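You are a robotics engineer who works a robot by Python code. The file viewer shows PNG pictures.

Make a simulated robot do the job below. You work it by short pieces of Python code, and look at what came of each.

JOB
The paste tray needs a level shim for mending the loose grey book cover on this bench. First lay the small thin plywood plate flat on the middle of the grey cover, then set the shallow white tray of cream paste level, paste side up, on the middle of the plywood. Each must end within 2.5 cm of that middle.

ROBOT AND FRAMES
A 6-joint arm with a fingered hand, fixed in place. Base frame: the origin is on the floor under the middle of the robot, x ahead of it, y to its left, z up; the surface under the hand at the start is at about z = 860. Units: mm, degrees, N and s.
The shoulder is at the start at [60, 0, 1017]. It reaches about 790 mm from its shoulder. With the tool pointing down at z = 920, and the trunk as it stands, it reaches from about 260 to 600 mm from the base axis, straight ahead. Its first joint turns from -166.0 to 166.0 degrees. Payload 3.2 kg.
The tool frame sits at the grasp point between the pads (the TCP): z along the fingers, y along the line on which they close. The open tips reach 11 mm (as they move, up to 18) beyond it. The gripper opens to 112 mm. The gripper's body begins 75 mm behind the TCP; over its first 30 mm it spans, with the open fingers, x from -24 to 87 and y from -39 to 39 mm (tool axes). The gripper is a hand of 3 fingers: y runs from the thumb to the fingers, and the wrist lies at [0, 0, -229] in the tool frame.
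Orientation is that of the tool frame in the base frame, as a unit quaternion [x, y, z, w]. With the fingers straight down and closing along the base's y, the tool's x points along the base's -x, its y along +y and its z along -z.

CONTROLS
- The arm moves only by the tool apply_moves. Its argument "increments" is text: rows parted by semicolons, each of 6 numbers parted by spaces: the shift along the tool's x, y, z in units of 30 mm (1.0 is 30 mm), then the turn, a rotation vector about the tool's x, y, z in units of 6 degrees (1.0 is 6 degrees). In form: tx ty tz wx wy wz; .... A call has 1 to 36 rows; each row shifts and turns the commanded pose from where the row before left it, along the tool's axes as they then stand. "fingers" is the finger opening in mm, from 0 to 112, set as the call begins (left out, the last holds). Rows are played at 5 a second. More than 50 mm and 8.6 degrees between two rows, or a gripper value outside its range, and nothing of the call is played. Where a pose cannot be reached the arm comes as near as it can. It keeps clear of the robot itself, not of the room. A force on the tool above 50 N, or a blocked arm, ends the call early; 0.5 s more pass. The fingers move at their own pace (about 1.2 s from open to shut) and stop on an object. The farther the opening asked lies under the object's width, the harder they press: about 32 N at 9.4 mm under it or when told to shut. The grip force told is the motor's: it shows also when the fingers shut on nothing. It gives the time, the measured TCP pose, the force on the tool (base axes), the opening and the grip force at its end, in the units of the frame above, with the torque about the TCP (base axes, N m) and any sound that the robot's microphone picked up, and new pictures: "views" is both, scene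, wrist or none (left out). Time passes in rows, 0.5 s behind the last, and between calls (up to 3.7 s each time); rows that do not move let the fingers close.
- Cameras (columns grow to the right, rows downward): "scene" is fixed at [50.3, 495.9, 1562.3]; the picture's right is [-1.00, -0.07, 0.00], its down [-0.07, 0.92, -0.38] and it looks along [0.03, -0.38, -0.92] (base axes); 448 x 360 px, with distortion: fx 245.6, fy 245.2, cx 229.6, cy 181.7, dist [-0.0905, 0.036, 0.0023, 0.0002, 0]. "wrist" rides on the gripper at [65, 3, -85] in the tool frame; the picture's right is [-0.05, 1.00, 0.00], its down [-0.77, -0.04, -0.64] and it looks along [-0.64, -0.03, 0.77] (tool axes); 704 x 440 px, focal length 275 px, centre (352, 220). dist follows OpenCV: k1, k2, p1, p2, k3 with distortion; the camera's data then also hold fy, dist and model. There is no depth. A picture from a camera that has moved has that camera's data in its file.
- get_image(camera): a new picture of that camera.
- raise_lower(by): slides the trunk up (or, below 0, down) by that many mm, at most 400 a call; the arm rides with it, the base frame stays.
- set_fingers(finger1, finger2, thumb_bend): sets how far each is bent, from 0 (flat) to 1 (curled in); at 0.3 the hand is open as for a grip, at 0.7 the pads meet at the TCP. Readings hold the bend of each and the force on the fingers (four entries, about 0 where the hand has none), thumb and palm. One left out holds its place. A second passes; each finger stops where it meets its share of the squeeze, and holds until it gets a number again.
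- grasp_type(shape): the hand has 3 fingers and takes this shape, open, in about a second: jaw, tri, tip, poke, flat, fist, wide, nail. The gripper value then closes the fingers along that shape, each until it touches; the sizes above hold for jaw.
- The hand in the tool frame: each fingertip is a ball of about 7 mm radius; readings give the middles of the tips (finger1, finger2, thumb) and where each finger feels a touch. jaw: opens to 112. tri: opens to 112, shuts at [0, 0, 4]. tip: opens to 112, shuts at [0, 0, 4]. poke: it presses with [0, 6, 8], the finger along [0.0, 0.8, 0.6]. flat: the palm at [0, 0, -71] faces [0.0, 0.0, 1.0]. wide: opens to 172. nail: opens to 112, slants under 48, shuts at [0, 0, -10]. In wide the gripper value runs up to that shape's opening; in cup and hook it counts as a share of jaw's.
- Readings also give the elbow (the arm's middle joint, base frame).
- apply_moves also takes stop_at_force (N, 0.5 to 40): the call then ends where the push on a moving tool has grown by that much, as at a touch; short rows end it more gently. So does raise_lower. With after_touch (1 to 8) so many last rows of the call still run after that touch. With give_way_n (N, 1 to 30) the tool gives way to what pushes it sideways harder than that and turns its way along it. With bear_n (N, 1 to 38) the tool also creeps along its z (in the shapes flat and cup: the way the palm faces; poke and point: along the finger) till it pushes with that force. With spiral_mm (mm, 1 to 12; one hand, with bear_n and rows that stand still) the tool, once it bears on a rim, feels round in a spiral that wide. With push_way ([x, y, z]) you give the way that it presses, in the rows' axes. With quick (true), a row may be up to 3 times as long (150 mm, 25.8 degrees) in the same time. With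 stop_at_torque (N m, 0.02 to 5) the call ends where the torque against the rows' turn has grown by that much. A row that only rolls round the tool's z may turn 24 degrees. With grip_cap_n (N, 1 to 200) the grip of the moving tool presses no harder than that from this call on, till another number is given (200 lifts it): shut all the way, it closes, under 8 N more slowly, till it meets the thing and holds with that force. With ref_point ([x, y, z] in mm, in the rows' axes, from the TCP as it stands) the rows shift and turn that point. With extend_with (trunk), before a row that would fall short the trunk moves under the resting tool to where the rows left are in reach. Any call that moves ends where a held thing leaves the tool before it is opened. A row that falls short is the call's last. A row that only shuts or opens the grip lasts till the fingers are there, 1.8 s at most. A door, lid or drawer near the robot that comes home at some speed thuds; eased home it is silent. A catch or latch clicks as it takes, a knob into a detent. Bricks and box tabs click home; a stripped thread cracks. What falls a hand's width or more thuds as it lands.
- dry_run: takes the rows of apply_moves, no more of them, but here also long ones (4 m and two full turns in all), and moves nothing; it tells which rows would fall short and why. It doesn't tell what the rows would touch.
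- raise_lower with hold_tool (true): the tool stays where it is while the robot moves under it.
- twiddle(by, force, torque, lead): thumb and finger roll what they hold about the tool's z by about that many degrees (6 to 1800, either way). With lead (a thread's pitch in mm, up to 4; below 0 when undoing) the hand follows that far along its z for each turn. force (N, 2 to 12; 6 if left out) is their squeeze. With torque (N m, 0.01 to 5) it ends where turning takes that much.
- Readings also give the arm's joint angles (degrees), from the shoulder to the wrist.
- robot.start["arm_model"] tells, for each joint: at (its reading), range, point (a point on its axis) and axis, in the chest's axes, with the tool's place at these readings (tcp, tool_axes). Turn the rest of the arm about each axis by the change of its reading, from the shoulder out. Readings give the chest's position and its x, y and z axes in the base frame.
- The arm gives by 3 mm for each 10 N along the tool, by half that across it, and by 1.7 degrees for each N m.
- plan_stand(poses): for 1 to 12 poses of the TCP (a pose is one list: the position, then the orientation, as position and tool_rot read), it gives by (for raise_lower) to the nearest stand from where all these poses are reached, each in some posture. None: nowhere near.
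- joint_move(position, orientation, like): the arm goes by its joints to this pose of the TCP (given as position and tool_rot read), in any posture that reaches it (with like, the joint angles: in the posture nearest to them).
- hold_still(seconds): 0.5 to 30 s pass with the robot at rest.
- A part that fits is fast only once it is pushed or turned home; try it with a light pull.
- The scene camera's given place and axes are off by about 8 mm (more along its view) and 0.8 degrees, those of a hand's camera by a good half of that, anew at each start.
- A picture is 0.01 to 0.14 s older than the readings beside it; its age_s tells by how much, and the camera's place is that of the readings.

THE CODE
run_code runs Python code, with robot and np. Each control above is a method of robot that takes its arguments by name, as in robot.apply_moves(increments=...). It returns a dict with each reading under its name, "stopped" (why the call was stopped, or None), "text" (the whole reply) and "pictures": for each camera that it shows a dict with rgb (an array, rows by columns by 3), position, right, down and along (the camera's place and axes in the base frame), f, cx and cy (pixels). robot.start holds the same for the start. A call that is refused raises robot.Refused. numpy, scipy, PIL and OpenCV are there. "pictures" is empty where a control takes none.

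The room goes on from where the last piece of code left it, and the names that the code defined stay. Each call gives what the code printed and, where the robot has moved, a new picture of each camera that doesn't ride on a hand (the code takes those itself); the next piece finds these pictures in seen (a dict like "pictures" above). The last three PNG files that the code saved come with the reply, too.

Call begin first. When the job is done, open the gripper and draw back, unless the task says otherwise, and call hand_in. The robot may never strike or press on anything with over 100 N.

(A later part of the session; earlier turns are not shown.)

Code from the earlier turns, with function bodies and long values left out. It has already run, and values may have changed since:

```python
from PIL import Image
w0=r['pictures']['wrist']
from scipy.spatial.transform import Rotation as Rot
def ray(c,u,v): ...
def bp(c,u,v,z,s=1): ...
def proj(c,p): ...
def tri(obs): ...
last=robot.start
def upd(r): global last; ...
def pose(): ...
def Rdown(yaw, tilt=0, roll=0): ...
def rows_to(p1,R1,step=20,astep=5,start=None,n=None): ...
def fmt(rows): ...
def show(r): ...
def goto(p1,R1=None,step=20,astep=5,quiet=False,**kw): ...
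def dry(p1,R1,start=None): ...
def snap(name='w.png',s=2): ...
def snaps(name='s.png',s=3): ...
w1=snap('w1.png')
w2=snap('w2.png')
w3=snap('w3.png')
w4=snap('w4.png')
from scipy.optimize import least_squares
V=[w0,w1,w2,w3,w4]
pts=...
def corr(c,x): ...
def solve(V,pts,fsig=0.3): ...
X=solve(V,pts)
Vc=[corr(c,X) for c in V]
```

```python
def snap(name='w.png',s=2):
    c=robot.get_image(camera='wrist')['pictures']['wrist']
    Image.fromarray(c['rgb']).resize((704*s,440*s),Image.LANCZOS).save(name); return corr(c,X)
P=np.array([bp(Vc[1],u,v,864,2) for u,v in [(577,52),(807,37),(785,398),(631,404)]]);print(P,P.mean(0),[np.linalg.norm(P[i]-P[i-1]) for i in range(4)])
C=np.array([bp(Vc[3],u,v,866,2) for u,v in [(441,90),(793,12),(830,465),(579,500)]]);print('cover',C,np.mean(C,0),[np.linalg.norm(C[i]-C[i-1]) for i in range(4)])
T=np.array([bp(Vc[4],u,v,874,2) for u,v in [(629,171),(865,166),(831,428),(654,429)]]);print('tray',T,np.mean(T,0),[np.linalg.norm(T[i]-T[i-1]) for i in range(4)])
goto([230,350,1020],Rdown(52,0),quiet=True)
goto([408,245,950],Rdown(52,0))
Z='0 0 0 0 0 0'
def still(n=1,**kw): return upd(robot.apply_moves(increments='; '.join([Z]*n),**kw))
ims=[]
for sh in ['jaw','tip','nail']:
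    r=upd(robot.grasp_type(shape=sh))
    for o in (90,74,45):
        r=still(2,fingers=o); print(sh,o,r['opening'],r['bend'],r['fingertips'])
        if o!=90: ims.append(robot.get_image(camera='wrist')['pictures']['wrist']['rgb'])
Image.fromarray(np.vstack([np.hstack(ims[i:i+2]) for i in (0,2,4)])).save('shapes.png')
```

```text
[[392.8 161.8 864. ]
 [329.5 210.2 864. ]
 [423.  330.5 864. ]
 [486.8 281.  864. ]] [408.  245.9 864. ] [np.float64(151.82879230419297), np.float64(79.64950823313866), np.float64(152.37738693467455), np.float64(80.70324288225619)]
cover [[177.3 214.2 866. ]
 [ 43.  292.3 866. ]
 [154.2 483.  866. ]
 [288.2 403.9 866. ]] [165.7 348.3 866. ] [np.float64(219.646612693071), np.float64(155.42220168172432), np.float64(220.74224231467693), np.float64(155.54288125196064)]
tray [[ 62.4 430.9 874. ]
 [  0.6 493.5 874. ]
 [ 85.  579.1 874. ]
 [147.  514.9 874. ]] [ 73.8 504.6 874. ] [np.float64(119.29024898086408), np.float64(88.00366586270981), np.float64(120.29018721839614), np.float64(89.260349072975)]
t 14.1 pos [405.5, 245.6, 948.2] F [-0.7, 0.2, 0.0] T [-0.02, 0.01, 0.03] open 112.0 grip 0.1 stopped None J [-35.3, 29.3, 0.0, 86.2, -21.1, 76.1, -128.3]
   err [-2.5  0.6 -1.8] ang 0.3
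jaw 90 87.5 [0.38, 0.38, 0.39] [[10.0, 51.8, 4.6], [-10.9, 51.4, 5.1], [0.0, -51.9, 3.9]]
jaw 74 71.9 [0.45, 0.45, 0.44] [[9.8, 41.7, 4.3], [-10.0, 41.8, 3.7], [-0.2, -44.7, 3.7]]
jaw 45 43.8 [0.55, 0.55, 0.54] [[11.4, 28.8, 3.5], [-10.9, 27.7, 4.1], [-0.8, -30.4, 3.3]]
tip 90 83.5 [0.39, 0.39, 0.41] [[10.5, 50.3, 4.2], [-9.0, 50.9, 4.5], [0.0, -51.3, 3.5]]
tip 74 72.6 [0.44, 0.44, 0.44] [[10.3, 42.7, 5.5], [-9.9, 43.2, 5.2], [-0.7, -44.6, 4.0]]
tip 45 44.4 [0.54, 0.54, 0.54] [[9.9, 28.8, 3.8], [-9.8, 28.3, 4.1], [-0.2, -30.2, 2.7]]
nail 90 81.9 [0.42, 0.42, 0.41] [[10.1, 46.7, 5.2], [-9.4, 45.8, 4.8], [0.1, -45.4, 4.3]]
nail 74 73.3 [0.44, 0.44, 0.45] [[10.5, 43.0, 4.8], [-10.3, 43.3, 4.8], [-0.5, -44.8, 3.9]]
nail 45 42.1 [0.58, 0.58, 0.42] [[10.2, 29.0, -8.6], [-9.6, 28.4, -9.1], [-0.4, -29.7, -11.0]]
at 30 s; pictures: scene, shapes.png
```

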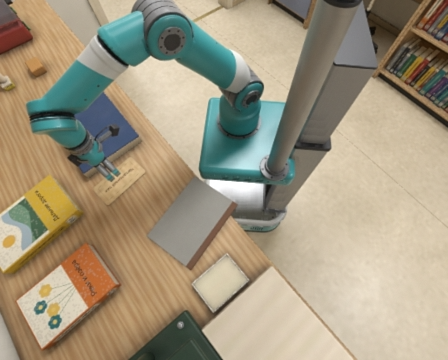

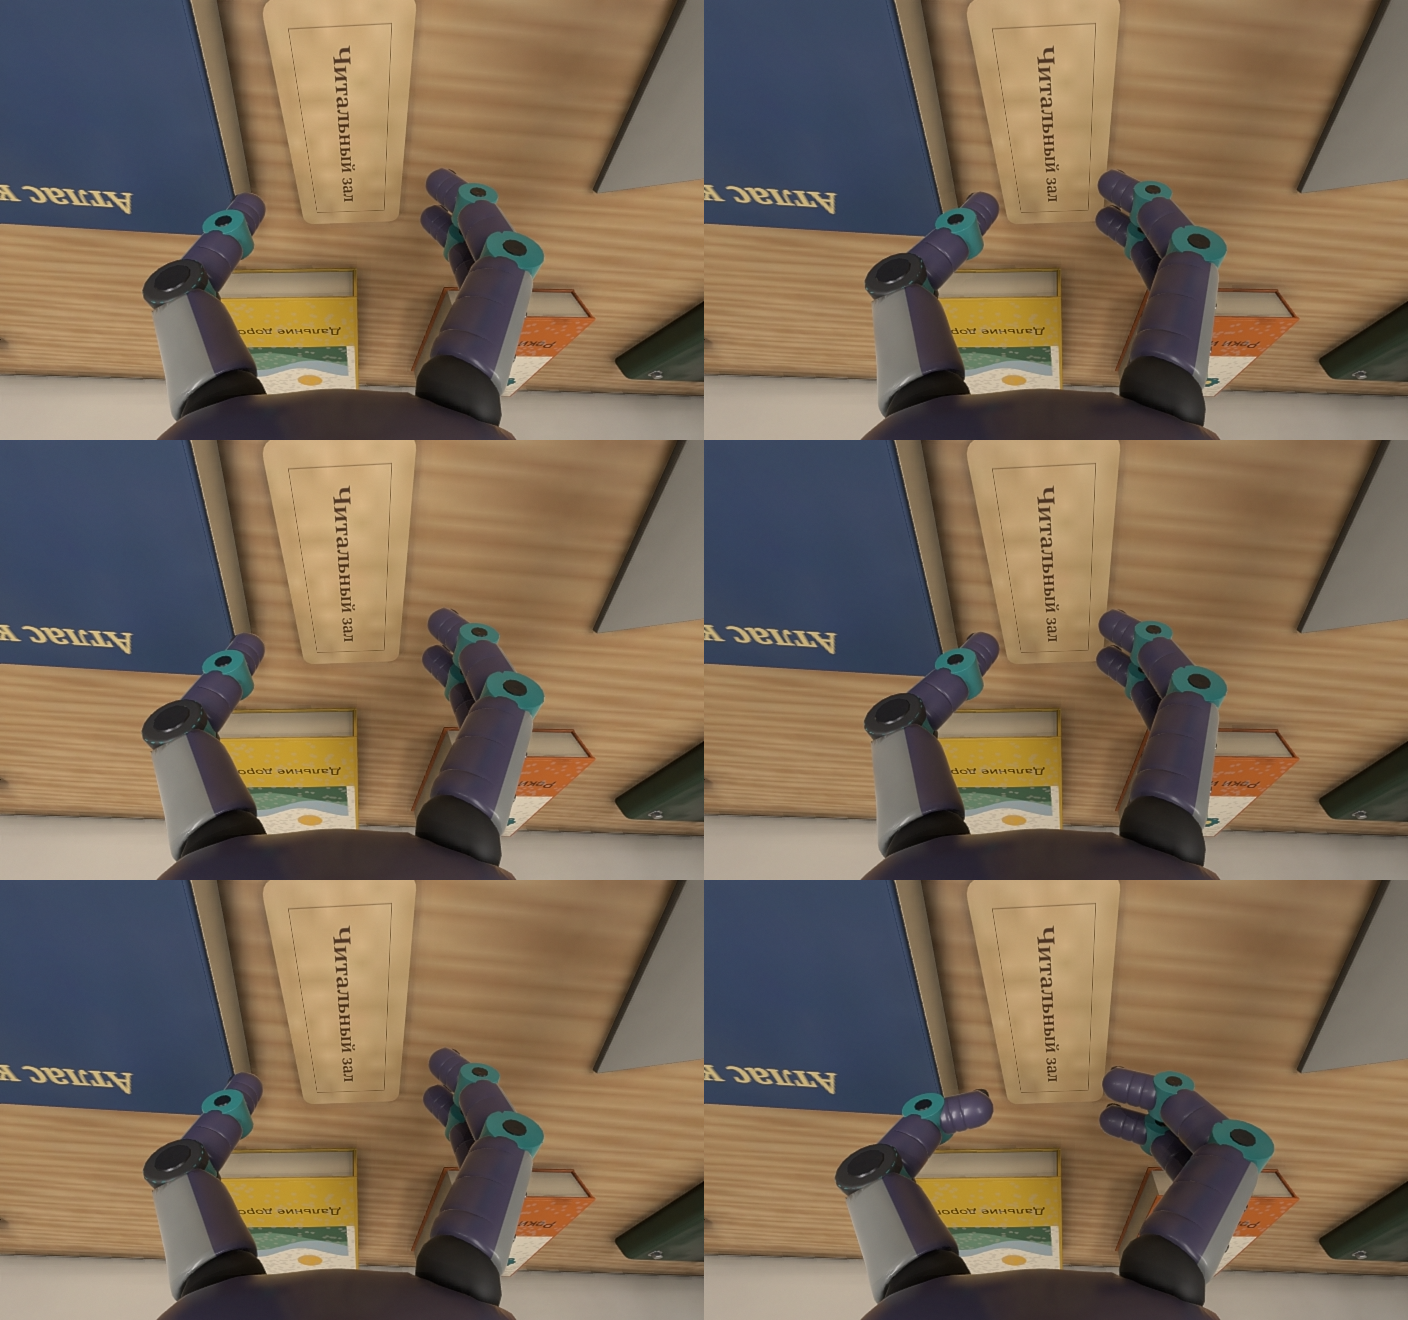

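```python
pc=P.mean(0); yawp=np.degrees(np.arctan2(*((P[2]+P[3]-P[0]-P[1])[[1,0]])));print(yawp)
Rp=Rdown(yawp)
for u,v,z in [(549,393,860),(509,0,860),(535,417,894),(474,0,894)]:
    print(Rp.inv().apply(bp(Vc[1],u,v,z,2)-pc))
upd(robot.grasp_type(shape='jaw'))
still(6,fingers=50)
goto([pc[0],pc[1],895],Rp)
r=goto([pc[0],pc[1],865],Rp,step=1.5,stop_at_force=2)
print(r['text'])
r=upd(robot.hold_still(seconds=1));print(r['text'])
```

```text
51.94087225300628
[-70.1 -83.3   4. ]
[ 90.5 -60.7   4. ]
[-59.9 -80.3 -30. ]
[ 91.4 -61.5 -30. ]
t 34.6 pos [410.3, 245.8, 892.8] F [-0.8, -0.1, 1.3] T [0.01, 0.0, -0.03] open 49.6 grip 0.0 stopped None J [-34.9, 34.0, 0.0, 90.7, -17.4, 64.8, -124.8]
   err [ 2.3 -0.1 -2.2] ang 0.3
t 37.9 pos [407.2, 244.8, 875.2] F [-0.3, 0.6, 0.7] T [0.02, 0.02, 0.04] open 49.3 grip 0.1 stopped stopped in row 14: the force on the tool changed by as much as was asked; the commanded pose now lies on the row's line, as far along as the tool got J [-35.3, 35.4, 0.0, 92.5, -16.6, 61.1, -122.8]
   err [-0.8 -1.1 10.2] ang 0.3
time: 37.9
position: [407.2, 244.8, 875.2]
tool_rot: [-0.436, 0.9, -0.001, -0.001]
wrist_force: [-0.3, 0.6, 0.7]
wrist_torque: [0.02, 0.02, 0.04]
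opening: 49.3
grasp_force: 0.1
shape: jaw
bend: [0.53, 0.53, 0.52]
finger forces: [0.1, 0.4, 0.0, 0.1, 0.0, 0.0]
fingertips: [[9.8, 31.3, 4.1], [-9.8, 30.6, 3.0], [0.6, -32.0, 3.6]]
touch: [-, [-11.2, 31.6, 11.8], -]
joint angles: [-35.3, 35.4, 0.0, 92.5, -16.6, 61.1, -122.8]
elbow: [220.5, 112.0, 1239.9]
joints allow a turn about the tool's z of: [290.0, -50.0]
trunk travel left (down, up): [-500.0, 90.0]
chest position: [0.1, -0.6, 1017.0]
chest axes: [[1.0, 0.0, 0.0001], [0.0, 1.0, -0.0001], [-0.0001, 0.0001, 1.0]]
stopped in row 14: the force on the tool changed by as much as was asked; the commanded pose now lies on the row's line, as far along as the tool got
time: 38.9
position: [407.3, 244.8, 875.6]
tool_rot: [-0.436, 0.9, 0.0, -0.001]
wrist_force: [0.6, -0.2, 1.9]
mean force: [0.24, -0.09, 1.07]
wrist_torque: [0.08, 0.04, 0.01]
opening: 49.3
grasp_force: 0.0
shape: jaw
bend: [0.53, 0.52, 0.52]
finger forces: [0.1, 1.4, 0.1, 0.0, 0.1, 0.0]
fingertips: [[9.8, 31.3, 4.1], [-9.6, 31.1, 4.6], [0.6, -32.0, 3.6]]
touch: [-, [-10.9, 31.8, 11.9], -]
joint angles: [-35.3, 35.4, 0.0, 92.5, -16.5, 61.2, -122.9]
elbow: [221.5, 115.0, 1238.2]
trunk travel left (down, up): [-500.0, 90.0]
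chest position: [0.1, -0.6, 1017.0]
chest axes: [[1.0, 0.0, 0.0001], [0.0, 1.0, 0.0], [-0.0001, 0.0, 1.0]]
at 39 s; pictures: scene
```

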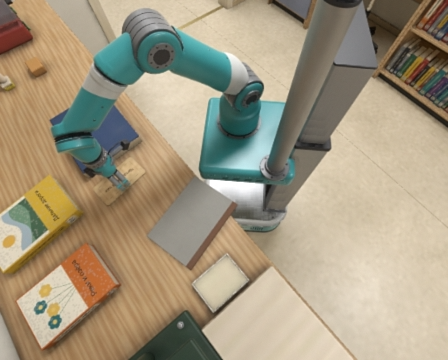

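```python
def settle(p,R=None,n=2,tol=0.8,**kw):
    for i in range(n):
        if np.linalg.norm(pose()[0]-p)<tol: break
        goto(p,R,step=5,quiet=True,**kw)
    show(last)
g=pc+Rp.apply([0,3,0])
goto([g[0],g[1],915],Rp,step=10)
r=still(6,fingers=96);print(r['opening'],r['fingertips'])
r=goto([g[0],g[1],882],Rp,step=3,stop_at_force=2)
w5=snap('w5.png')
print(r['fingertips'])
```

```text
t 40.1 pos [405.7, 248.8, 916.6] F [0.0, -0.6, -0.7] T [-0.01, -0.03, -0.04] open 49.3 grip 0.2 stopped None J [-35.7, 31.7, 0.0, 89.3, -19.2, 69.3, -125.0]
   err [0.  1.1 1.6] ang 0.3
93.9 [[10.1, 55.0, 3.9], [-9.8, 53.4, 4.1], [0.8, -54.3, 4.5]]
t 45.0 pos [405.9, 247.4, 881.2] F [0.2, -0.4, -0.1] T [-0.01, 0.05, 0.0] open 93.9 grip 0.0 stopped None J [-35.7, 34.6, 0.0, 92.7, -17.0, 61.4, -122.8]
   err [ 0.2 -0.3 -0.8] ang 0.5
[[10.1, 55.0, 3.9], [-9.8, 53.4, 4.1], [0.8, -54.3, 4.5]]
at 45 s; pictures: scene, w5.png
```

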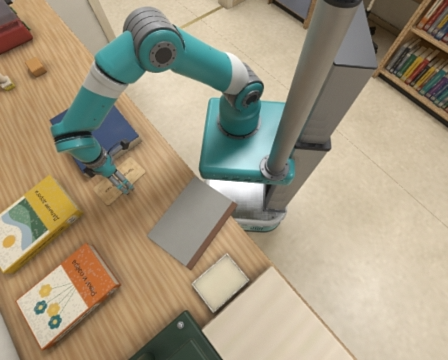

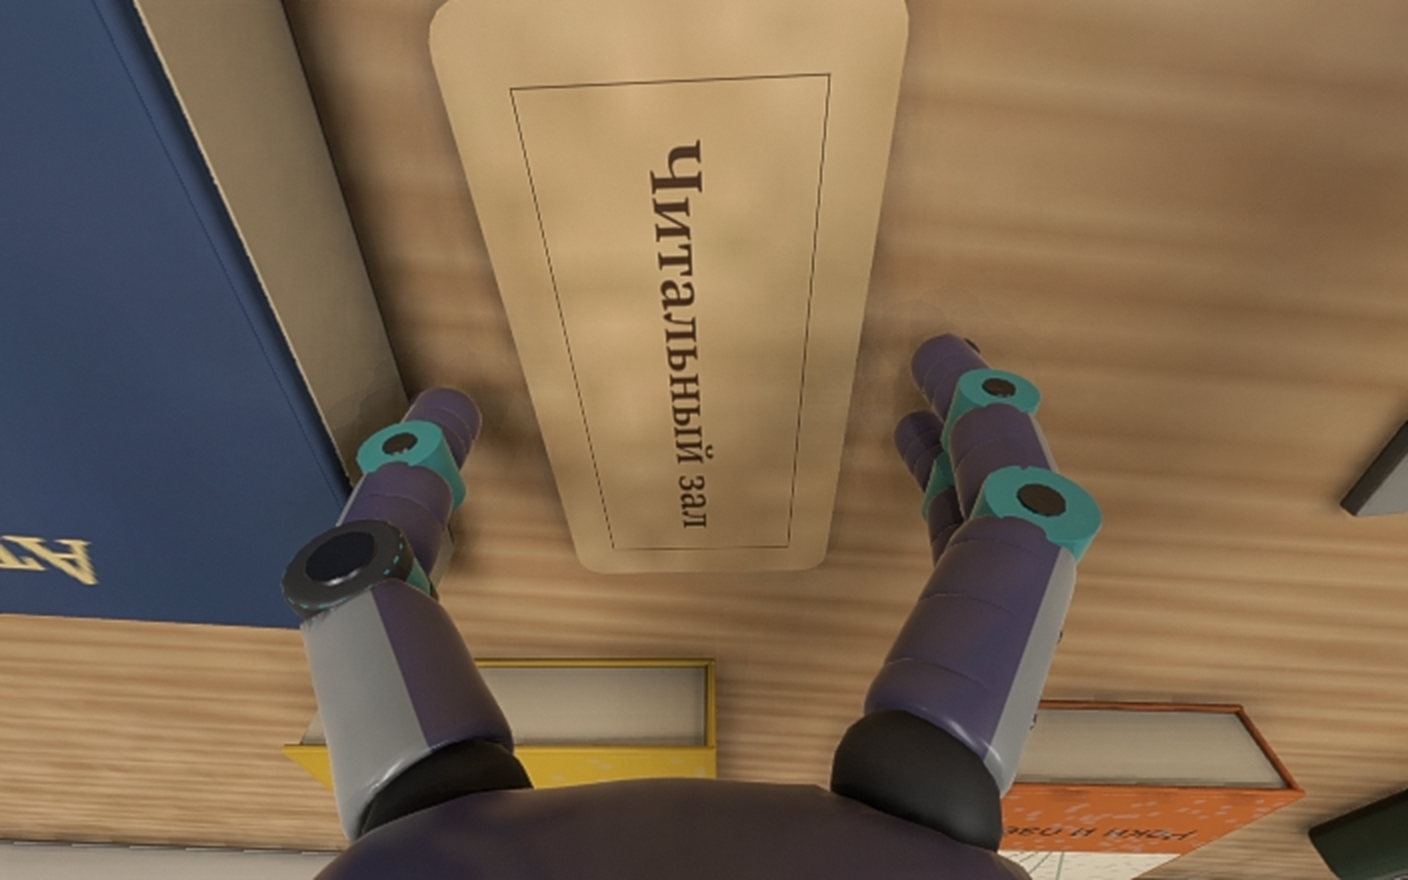

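```python
def tool(p):
    p0,R0=pose(); return R0.inv().apply(np.array(p)-p0)
fr=np.array([bp(w5,u,v,863.8,2) for u,v in [(511,89),(829,73),(788,546),(613,548)]]);print(tool(fr),fr.mean(0))
print(tool([bp(w5,u,v,863.8,2) for u,v in [(432,50),(575,555),(908,30),(827,555)]]))
g=fr.mean(0)+Rp.apply([0,1,0])
r=goto([g[0],g[1],866],Rp,step=1,stop_at_force=2)
r=upd(robot.hold_still(seconds=1));print(r['text'])
```

```text
[[ 63.6 -29.   17.5]
 [ 63.7  26.   17.2]
 [-62.4  26.1  17.3]
 [-61.6 -29.8  17.7]] [406.8 245.7 863.8]
[[ 69.6 -40.8  17.6]
 [-64.7 -42.7  17.8]
 [ 69.1  38.2  17.1]
 [-67.3  39.   17.2]]
t 48.1 pos [404.5, 246.4, 870.9] F [0.0, -0.1, 1.1] T [-0.03, -0.04, 0.03] open 95.6 grip 0.0 stopped stopped in row 13: the force on the tool changed by as much as was asked; the commanded pose now lies on the row's line, as far along as the tool got J [-35.3, 35.5, 0.0, 93.7, -15.6, 59.3, -122.9]
   err [-1.5  0.1  4.9] ang 0.4
time: 49.1
position: [404.5, 246.4, 871.0]
tool_rot: [-0.44, 0.898, 0.001, 0.002]
wrist_force: [0.0, 0.4, 0.8]
mean force: [0.44, -0.14, 0.94]
wrist_torque: [-0.03, -0.02, 0.01]
opening: 95.4
grasp_force: 0.0
shape: jaw
bend: [0.36, 0.36, 0.36]
finger forces: [0.0, 0.0, 0.0, 0.0, 0.7, 0.0]
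fingertips: [[10.1, 55.0, 3.9], [-9.8, 53.4, 4.1], [-1.0, -56.7, 3.8]]
touch: [-, -, [0.7, -56.9, 11.7]]
joint angles: [-35.3, 35.5, 0.0, 93.7, -15.6, 59.3, -123.0]
elbow: [222.5, 115.3, 1239.9]
trunk travel left (down, up): [-500.0, 90.0]
chest position: [0.1, -0.6, 1017.0]
chest axes: [[1.0, 0.0, 0.0001], [0.0, 1.0, -0.0001], [-0.0001, 0.0001, 1.0]]
at 49 s; pictures: scene
```

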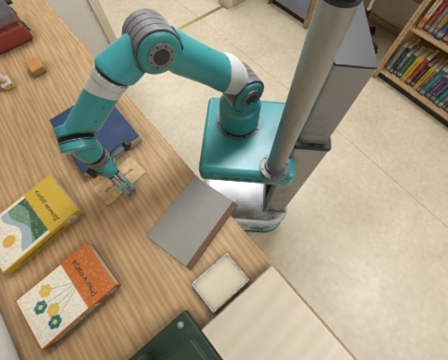

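```python
r=still(12,fingers=60,grip_cap_n=7,bear_n=2.5);print(r['text'])
w6=snap('w6.png')
```

```text
time: 52.2
position: [404.0, 246.1, 873.6]
tool_rot: [-0.44, 0.898, 0.002, 0.001]
wrist_force: [-0.4, 0.7, 3.2]
mean force: [-0.79, 0.68, 4.0]
wrist_torque: [-0.01, 0.06, -0.01]
opening: 60.6
grasp_force: 0.8
shape: jaw
bend: [0.5, 0.5, 0.46]
finger forces: [2.8, 1.3, 0.0, 0.0, 0.9, 0.0]
fingertips: [[10.3, 33.3, 5.3], [-9.8, 34.1, 3.6], [0.0, -41.4, 4.0]]
touch: [[10.2, 34.5, 10.4], [-8.6, 34.4, 11.4], [-0.1, -41.9, 9.6]]
joint angles: [-35.4, 35.1, 0.0, 93.6, -15.6, 60.0, -123.2]
elbow: [217.3, 116.7, 1240.1]
joints allow a turn about the tool's z of: [290.0, -50.0]
trunk travel left (down, up): [-500.0, 90.0]
chest position: [-0.1, -0.6, 1017.1]
chest axes: [[1.0, 0.0, 0.0004], [0.0, 1.0, -0.0001], [-0.0004, 0.0001, 1.0]]
at 52 s; pictures: scene, w6.png
```

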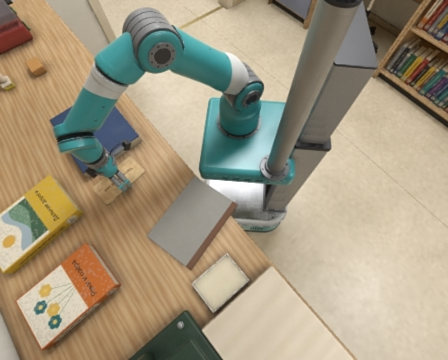

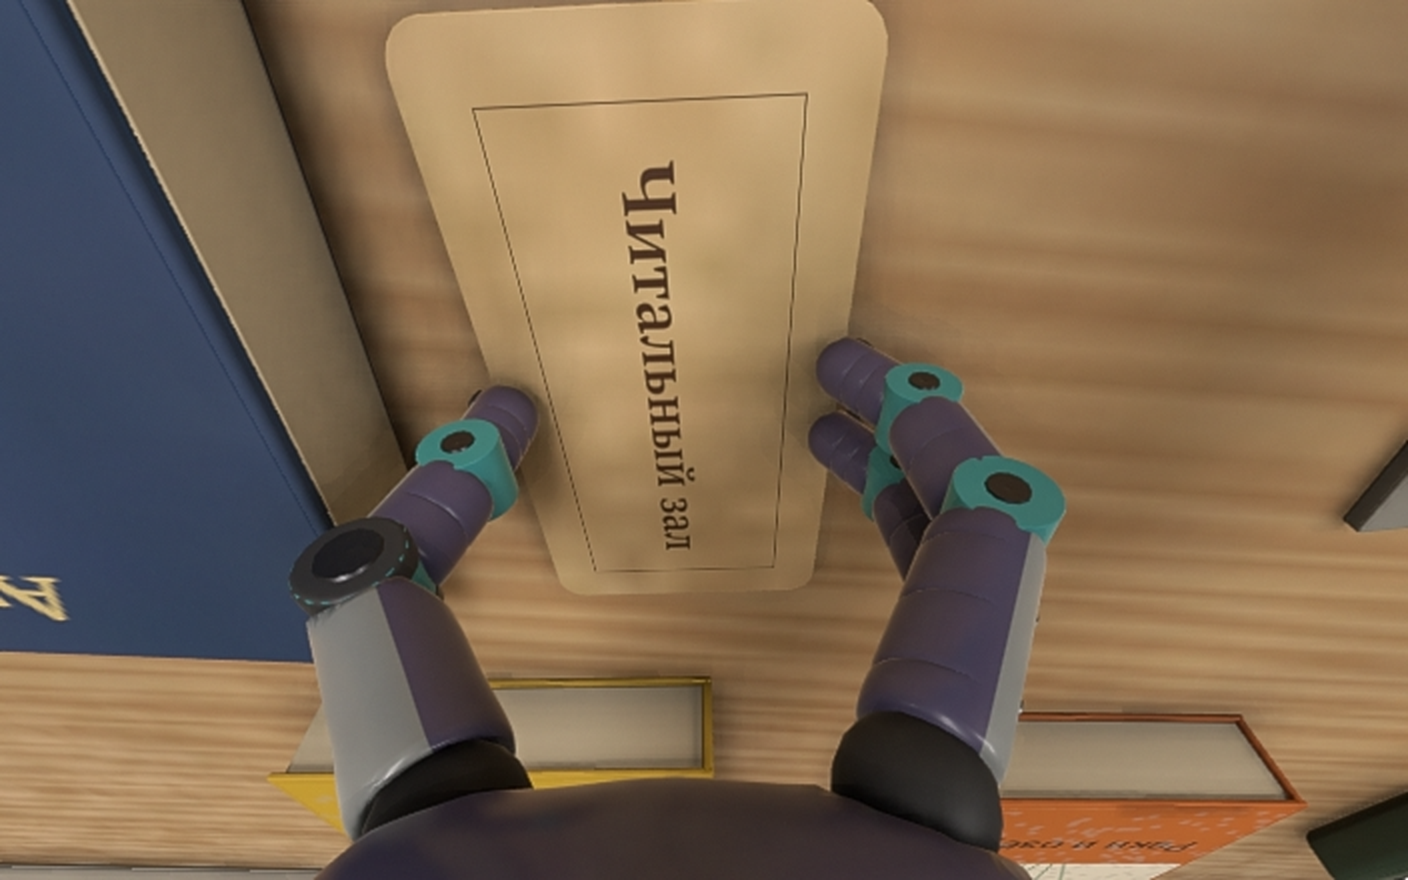

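```python
rows=[np.r_[0,2.5/30,0,0,0,0]]*10
r=upd(robot.apply_moves(increments=fmt(rows),bear_n=4));show(r);print(r['fingertips'],r.get('touch'))
p,R=pose()
goto(p+[0,0,25],Rp,step=5)
still(6,fingers=96,grip_cap_n=200)
w7=snap('w7.png')
```

```text
t 54.6 pos [385.9, 261.4, 874.1] F [1.4, -1.0, 3.3] T [0.05, 0.01, 0.01] open 57.8 grip 1.1 stopped None J [-38.6, 34.1, 0.0, 95.5, -15.3, 58.8, -119.6]
[[10.1, 32.1, 4.5], [-10.4, 31.7, 4.1], [0.5, -43.4, 2.3]] [[10.5, 31.9, 9.9], [-9.4, 32.2, 10.4], [-0.1, -45.7, 9.7]]
t 55.5 pos [383.7, 261.5, 879.6] F [0.8, -0.7, 1.0] T [0.0, -0.02, 0.0] open 59.4 grip 0.0 stopped stopped in row 3: the held thing left the tool; the commanded pose is now the measured one J [-38.7, 33.5, 0.0, 95.2, -15.7, 59.9, -119.5]
   err [ -2.2   0.1 -19.5] ang 0.4
at 58 s; pictures: scene, w7.png
```

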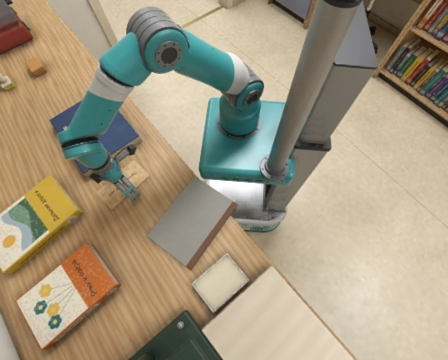

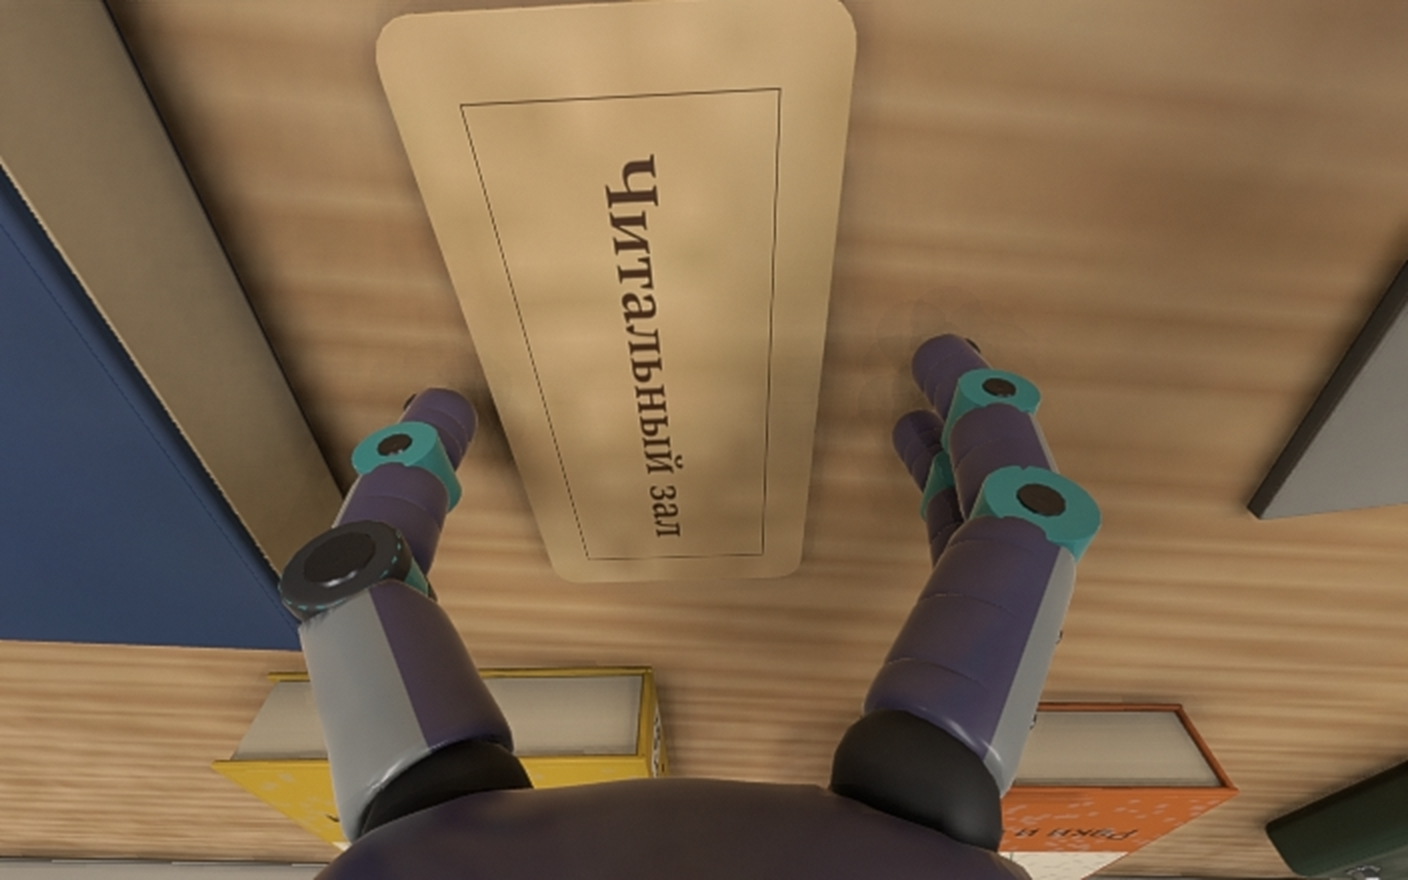

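```python
def plate_from(c,uv,z):
    fr=np.array([bp(c,u,v,z,2) for u,v in uv])
    d=fr[2]+fr[3]-fr[0]-fr[1]
    return fr.mean(0),np.degrees(np.arctan2(d[1],d[0]))
pc,yawp=plate_from(w7,[(461,105),(780,88),(762,554),(588,559)],863.8);print(pc,yawp,tool(pc))
Rp=Rdown(yawp)
goto([pc[0],pc[1],878],Rp,step=2); settle([pc[0],pc[1],878],Rp)
r=goto([pc[0],pc[1],866],Rp,step=1,stop_at_force=4)
def fs(r): print('open',r['opening'],'grip',r['grasp_force'],'z',r['position'][2],'F',r.get('mean force',r['wrist_force']),'ff',r['finger forces'],'tips',r['fingertips'],'touch',r.get('touch'),r['stopped'])
fs(upd(robot.hold_still(seconds=0.5)))
for o in (88,83,79,75):
    fs(still(3,fingers=o))
w8=snap('w8.png')
```

```text
[393.2 257.6 863.8] 51.875338341105795 [-2.7 -9.8 15.7]
t 59.3 pos [394.7, 257.7, 878.9] F [-0.4, 0.0, 0.2] T [-0.01, -0.02, -0.05] open 94.8 grip 0.1 stopped None J [-37.7, 34.7, 0.0, 93.3, -16.6, 61.0, -120.5]
   err [1.5 0.1 0.9] ang 0.3
t 60.5 pos [393.5, 258.8, 877.4] F [-0.3, -0.8, -0.1] T [0.03, 0.01, 0.02] open 94.8 grip 0.1 stopped None J [-38.0, 34.3, 0.0, 93.8, -16.7, 60.3, -119.8]
t 62.8 pos [392.8, 258.6, 870.4] F [0.3, 0.6, 0.3] T [0.0, 0.03, -0.02] open 96.4 grip 0.0 stopped stopped in row 9: the force on the tool changed by as much as was asked; the commanded pose now lies on the row's line, as far along as the tool got J [-37.9, 35.2, 0.0, 94.1, -16.1, 59.5, -119.9]
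   err [-0.4  1.   4.4] ang 0.3
open 96.4 grip 0.2 z 870.4 F [-0.24, 0.03, 0.2] ff [0.1, 0.1, 0.0, 0.0, 0.0, 0.0] tips [[9.5, 54.8, 2.8], [-10.4, 54.9, 4.1], [0.8, -55.2, 3.2]] touch None None
open 76.1 grip 0.0 z 873.1 F [0.17, -0.34, 7.24] ff [0.9, 1.1, 0.0, 0.1, 0.1, 0.0] tips [[9.8, 45.4, 4.8], [-10.6, 45.1, 4.8], [0.7, -45.7, 3.4]] touch [[10.2, 42.0, 9.7], [-9.9, 42.4, 10.1], None] None
open 82.7 grip 0.1 z 871.0 F [0.24, -0.61, 2.16] ff [1.6, 0.0, 0.0, 0.0, 0.2, 0.1] tips [[10.7, 48.7, 4.4], [-11.1, 49.1, 3.1], [-0.5, -49.5, 4.5]] touch [[9.2, 50.9, 10.3], None, None] None
open 74.5 grip 0.8 z 872.2 F [0.01, 0.2, 3.67] ff [1.0, 1.2, 0.0, 0.0, 1.3, 0.0] tips [[9.5, 44.3, 5.4], [-10.0, 44.0, 3.6], [-0.1, -44.7, 4.0]] touch [[10.1, 40.2, 8.6], [-10.0, 39.8, 7.9], [-0.1, -40.3, 8.1]] None
open 76.1 grip 5.0 z 872.0 F [-0.06, 0.16, 2.69] ff [1.9, 1.3, 0.0, 0.1, 2.5, 0.0] tips [[9.5, 45.3, 4.9], [-10.0, 44.0, 3.6], [-0.1, -44.7, 4.0]] touch [[9.0, 44.4, 10.0], [-9.4, 40.2, 7.9], [0.5, -40.4, 6.6]] None
at 68 s; pictures: scene, w8.png
```

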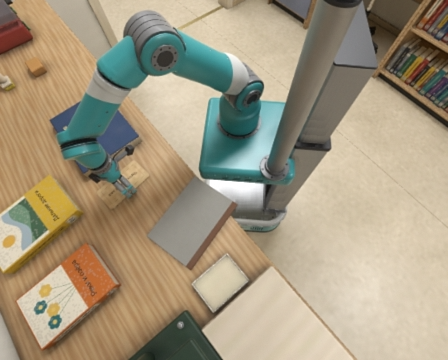

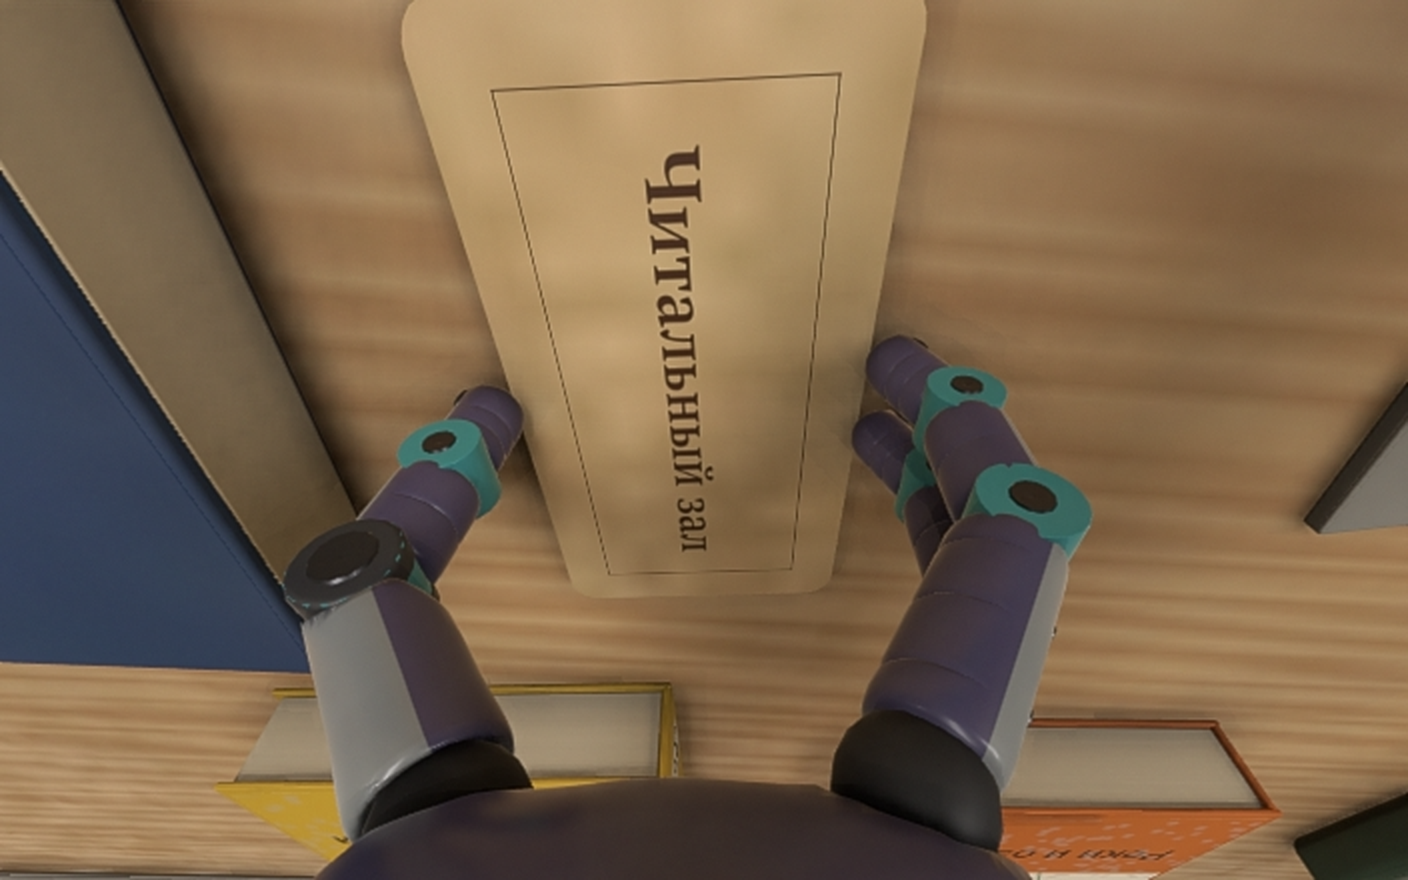

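```python
for i in range(3):
    r=upd(robot.apply_moves(increments=fmt([np.r_[0,0,-1/30,0,0,0]]*2)));fs(r)
w9=snap('w9.png')
```

```text
open 71.9 grip 0.8 z 873.9 F [0.9, -0.3, 1.4] ff [0.3, 0.4, 0.0, 0.0, 0.7, 0.1] tips [[9.9, 43.2, 3.8], [-10.0, 42.5, 4.3], [-0.4, -42.7, 2.0]] touch [None, [-9.9, 39.7, 9.7], [-0.1, -39.5, 10.2]] None
open 73.5 grip 0.2 z 874.2 F [-0.9, -1.3, -0.3] ff [0.0, 0.1, 0.0, 0.0, 0.0, 0.1] tips [[10.7, 44.1, 3.5], [-10.1, 43.8, 3.9], [-0.9, -45.0, 2.9]] touch None stopped in row 2: the held thing left the tool; the commanded pose is now the measured one
open 73.5 grip 0.1 z 876.7 F [-0.4, 0.1, 1.1] ff [0.0, 0.1, 0.0, 0.1, 0.0, 0.1] tips [[10.7, 44.1, 3.5], [-10.1, 43.8, 3.9], [-0.9, -45.0, 2.9]] touch None None
at 70 s; pictures: scene, w9.png
```

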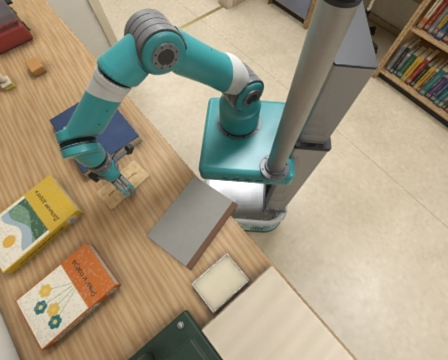

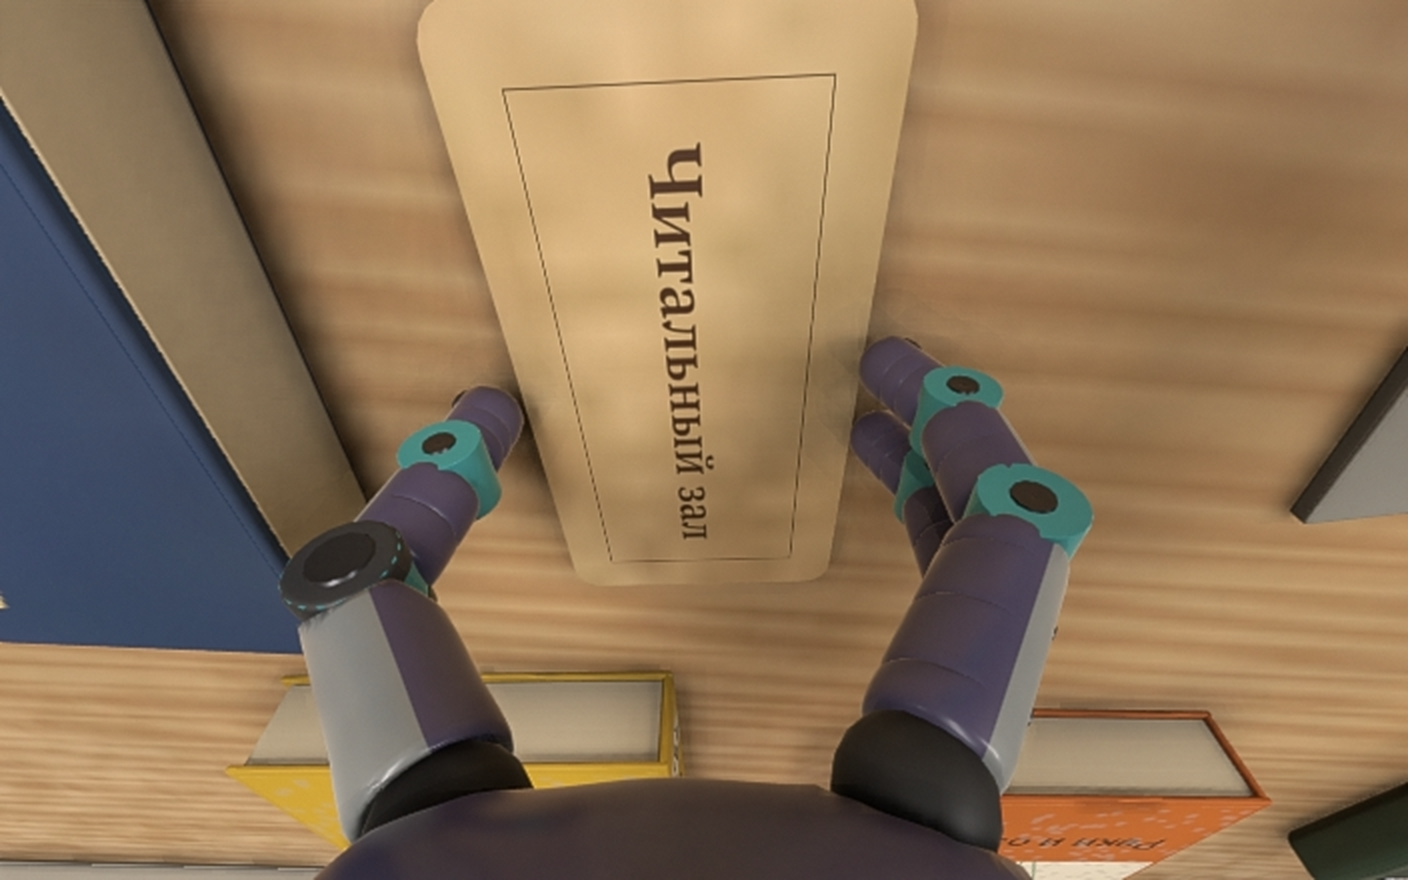

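```python
N=np.array([1,1,0])/2**.5; Tt=np.array([-1,1,0])/2**.5
def nt(p): p=np.array(p); return np.stack([p@N,p@Tt,p[...,2]],-1)
def xyz(n,t,z): return n*N+t*Tt+[0,0,z]
print(nt([bp(Vc[3],u,v,860,2) for u,v in [(0,36),(440,79),(810,114),(1400,171)]]))
print(nt([bp(Vc[0],u,v,860,2) for u,v in [(464,0),(238,450)]]))
pc,yawp=plate_from(w9,[(503,90),(835,74),(790,557),(611,561)],863.8);print(pc,nt(pc),yawp)
p,R=pose()
goto(p+[0,0,15],Rp,step=5)
still(6,fingers=50)
dry(xyz(255,-96,866),Rdown(45))
dry(xyz(320,-96,875),Rdown(45))
```

```text
[[ 272.1 -166.5  860. ]
 [ 272.4   23.7  860. ]
 [ 272.2  190.5  860. ]
 [ 272.3  470.3  860. ]]
[[ 273.9  -29.   860. ]
 [ 273.4 -416.5  860. ]]
[392.6 256.4 863.8] [458.9 -96.3 863.8] 51.72025564723215
t 71.3 pos [393.1, 257.8, 891.3] F [-0.3, 0.6, -0.2] T [-0.01, -0.01, 0.01] open 73.5 grip 0.1 stopped None J [-37.6, 33.1, 0.0, 92.9, -17.1, 63.3, -121.4]
   err [ 1.1 -0.1 -0.4] ang 0.2
every row is in reach
fingertips at the last pose, as now bent (base frame): [[218.0, 128.0, 861.0], [232.0, 142.0, 861.0], [271.0, 89.0, 862.0]]
every row is in reach
fingertips at the last pose, as now bent (base frame): [[264.0, 174.0, 871.0], [278.0, 188.0, 871.0], [317.0, 135.0, 872.0]]
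at 73 s; pictures: scene
```

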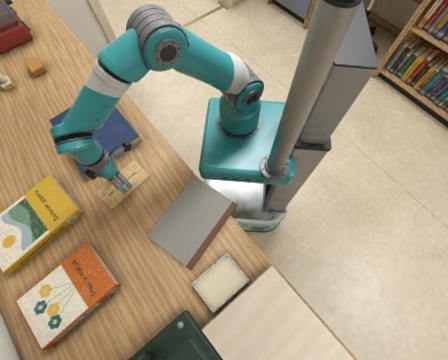

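```python
g=pc+Rp.apply([-22,0,0])
goto([g[0],g[1],885],Rp,step=8)
r=goto([g[0],g[1],868],Rp,step=1.5,stop_at_force=2)
fs(still(4,bear_n=4))
p,R=pose()
tgt=xyz(350+22,-92,p[2])
rows=rows_to(tgt,Rdown(45),step=4)
r=upd(robot.apply_moves(increments=fmt(rows),bear_n=4));show(r);fs(r);print(nt(r['position']))
w10=snap('w10.png')
```

```text
t 74.4 pos [405.2, 274.5, 885.9] F [-0.4, -1.3, 0.2] T [0.01, 0.02, 0.01] open 50.4 grip 0.2 stopped None J [-38.4, 36.9, 0.0, 87.2, -18.1, 65.3, -121.1]
   err [-0.9  0.8  0.9] ang 0.3
t 76.5 pos [406.8, 272.3, 875.9] F [-0.8, -0.7, 0.5] T [0.02, 0.06, 0.0] open 50.2 grip 0.0 stopped stopped in row 8: the force on the tool changed by as much as was asked; the commanded pose now lies on the row's line, as far along as the tool got J [-38.4, 37.8, 0.0, 88.0, -17.3, 63.2, -120.5]
   err [ 0.7 -1.4  7.9] ang 0.3
open 49.9 grip 0.1 z 875.6 F [0.1, -0.26, 2.81] ff [3.4, 0.1, 0.0, 0.0, 0.0, 0.0] tips [[10.4, 30.6, 3.4], [-10.0, 32.1, 3.2], [-0.2, -32.5, 3.0]] touch [[10.3, 31.8, 12.4], None, None] None
t 83.9 pos [329.4, 198.5, 873.0] F [-0.4, -0.1, -0.2] T [0.01, -0.04, 0.0] open 50.3 grip 0.0 stopped None J [-36.6, 21.4, 0.0, 118.4, -12.4, 46.8, -110.8]
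open 50.3 grip 0.0 z 873.0 F [-0.4, -0.1, -0.2] ff [0.0, 0.2, 0.0, 0.1, 0.1, 0.0] tips [[9.6, 32.0, 4.5], [-10.0, 32.1, 3.2], [-0.2, -32.5, 3.0]] touch None None
[373.3 -92.6 873. ]
at 84 s; pictures: scene, w10.png
```

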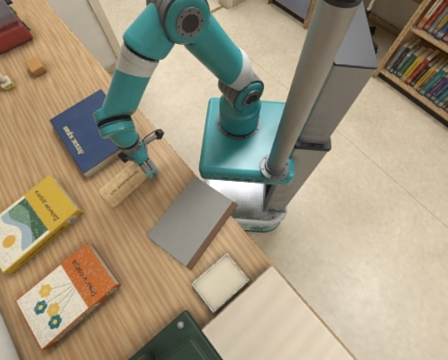

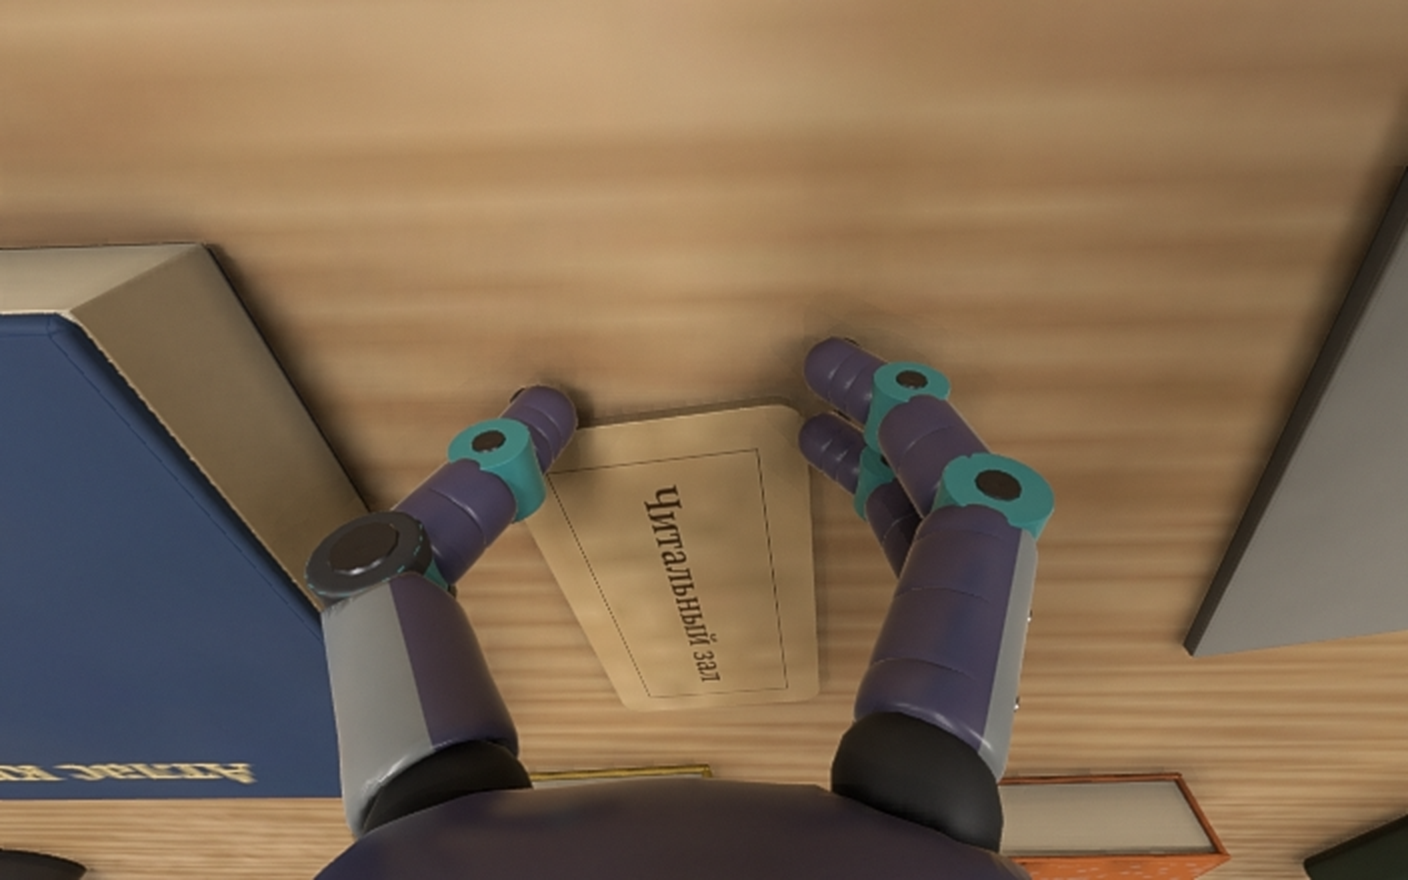

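```python
pc,yawp=plate_from(w10,[(546,474),(757,449),(788,688),(649,697)],863.8);print(pc,nt(pc),yawp)
p,R=pose()
goto(p+[0,0,25],R,step=6)
Rp=Rdown(yawp-9.2)
g=pc+Rdown(yawp).apply([-76-24,0,0]);print(nt(g))
goto([g[0],g[1],898],Rp,step=15)
r=goto([g[0],g[1],866],Rp,step=1.5,stop_at_force=2)
fs(upd(robot.hold_still(seconds=0.5)))
w11=snap('w11.png')
```

```text
[390.1 253.5 863.8] [455.1 -96.6 863.8] 51.853960072903746
t 85.2 pos [327.4, 199.1, 898.2] F [-0.2, 0.9, -0.2] T [0.02, 0.01, 0.03] open 50.3 grip 0.1 stopped None J [-36.6, 18.2, 0.0, 116.7, -14.1, 52.6, -112.4]
   err [-2.   0.6  0.2] ang 0.2
[554.4 -84.7 863.8]
t 88.3 pos [451.8, 331.2, 899.7] F [0.1, -0.9, 0.3] T [0.02, 0.01, -0.02] open 50.3 grip 0.1 stopped None J [-40.0, 52.0, 0.0, 55.0, -24.8, 86.9, -118.3]
   err [-0.1 -0.9  1.7] ang 0.4
t 92.9 pos [453.9, 333.6, 872.5] F [-0.4, -0.5, 0.8] T [0.04, -0.02, -0.01] open 50.2 grip 0.0 stopped stopped in row 21: the force on the tool changed by as much as was asked; the commanded pose now lies on the row's line, as far along as the tool got J [-40.1, 53.8, 0.0, 57.5, -23.1, 81.3, -115.7]
   err [2.  1.5 6.5] ang 0.2
open 50.6 grip 0.2 z 872.3 F [0.35, 0.11, 0.32] ff [0.1, 0.0, 0.0, 0.0, 0.0, 0.1] tips [[10.4, 31.7, 4.8], [-10.0, 32.1, 3.2], [-0.2, -32.5, 3.0]] touch None None
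at 93 s; pictures: scene, w11.png
```

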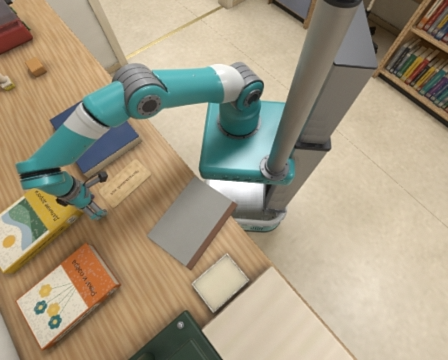

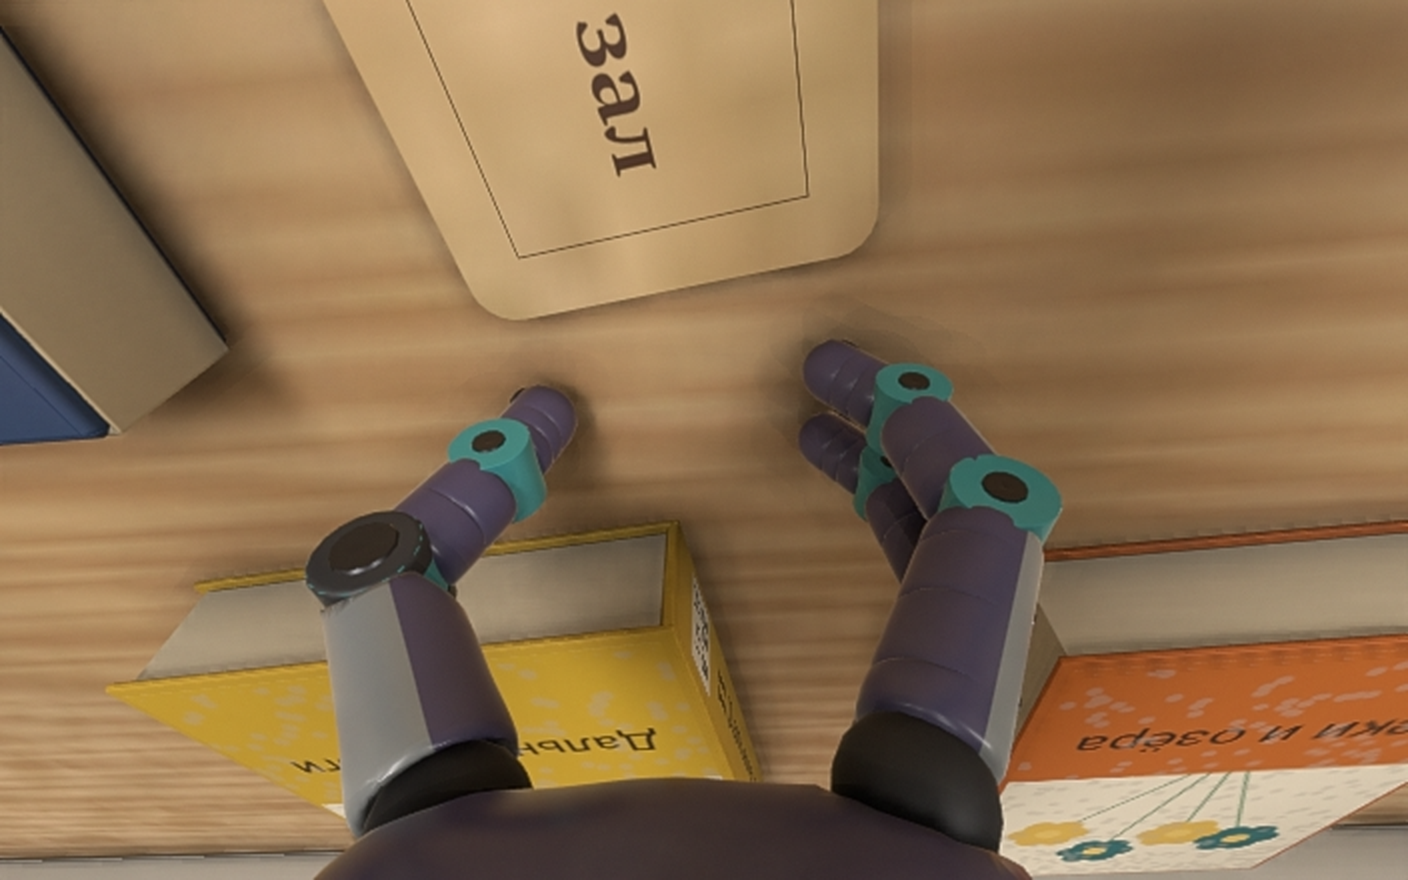

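```python
still(3,fingers=42)
p,R=pose()
ax=np.array([np.cos(np.radians(yawp)),np.sin(np.radians(yawp)),0])
p1=p-ax*30; p1[2]=p[2]
R1=Rdown(yawp-10.3)
p2=xyz(475,-94,p[2]);R2=Rdown(45-10.3)
rows=rows_to(p1,R1,step=4)+rows_to(p2,R2,step=4,start=(p1,R1))
r=upd(robot.apply_moves(increments=fmt(rows),bear_n=3));show(r);fs(r);print(nt(r['position']))
w12=snap('w12.png')
```

```text
t 99.3 pos [401.3, 268.2, 871.7] F [0.8, 0.3, 3.2] T [0.04, 0.0, 0.02] open 41.6 grip 0.1 stopped None J [-38.0, 37.0, 0.0, 90.4, -16.3, 61.2, -103.3]
open 41.6 grip 0.1 z 871.7 F [0.8, 0.3, 3.2] ff [1.9, 0.1, 0.0, 0.0, 1.1, 0.0] tips [[9.1, 27.8, 3.7], [-9.8, 26.7, 3.8], [-0.6, -28.6, 3.6]] touch [[10.4, 27.5, 11.7], None, [1.6, -31.2, 10.8]] None
[473.4 -94.1 871.7]
at 99 s; pictures: scene, w12.png
```

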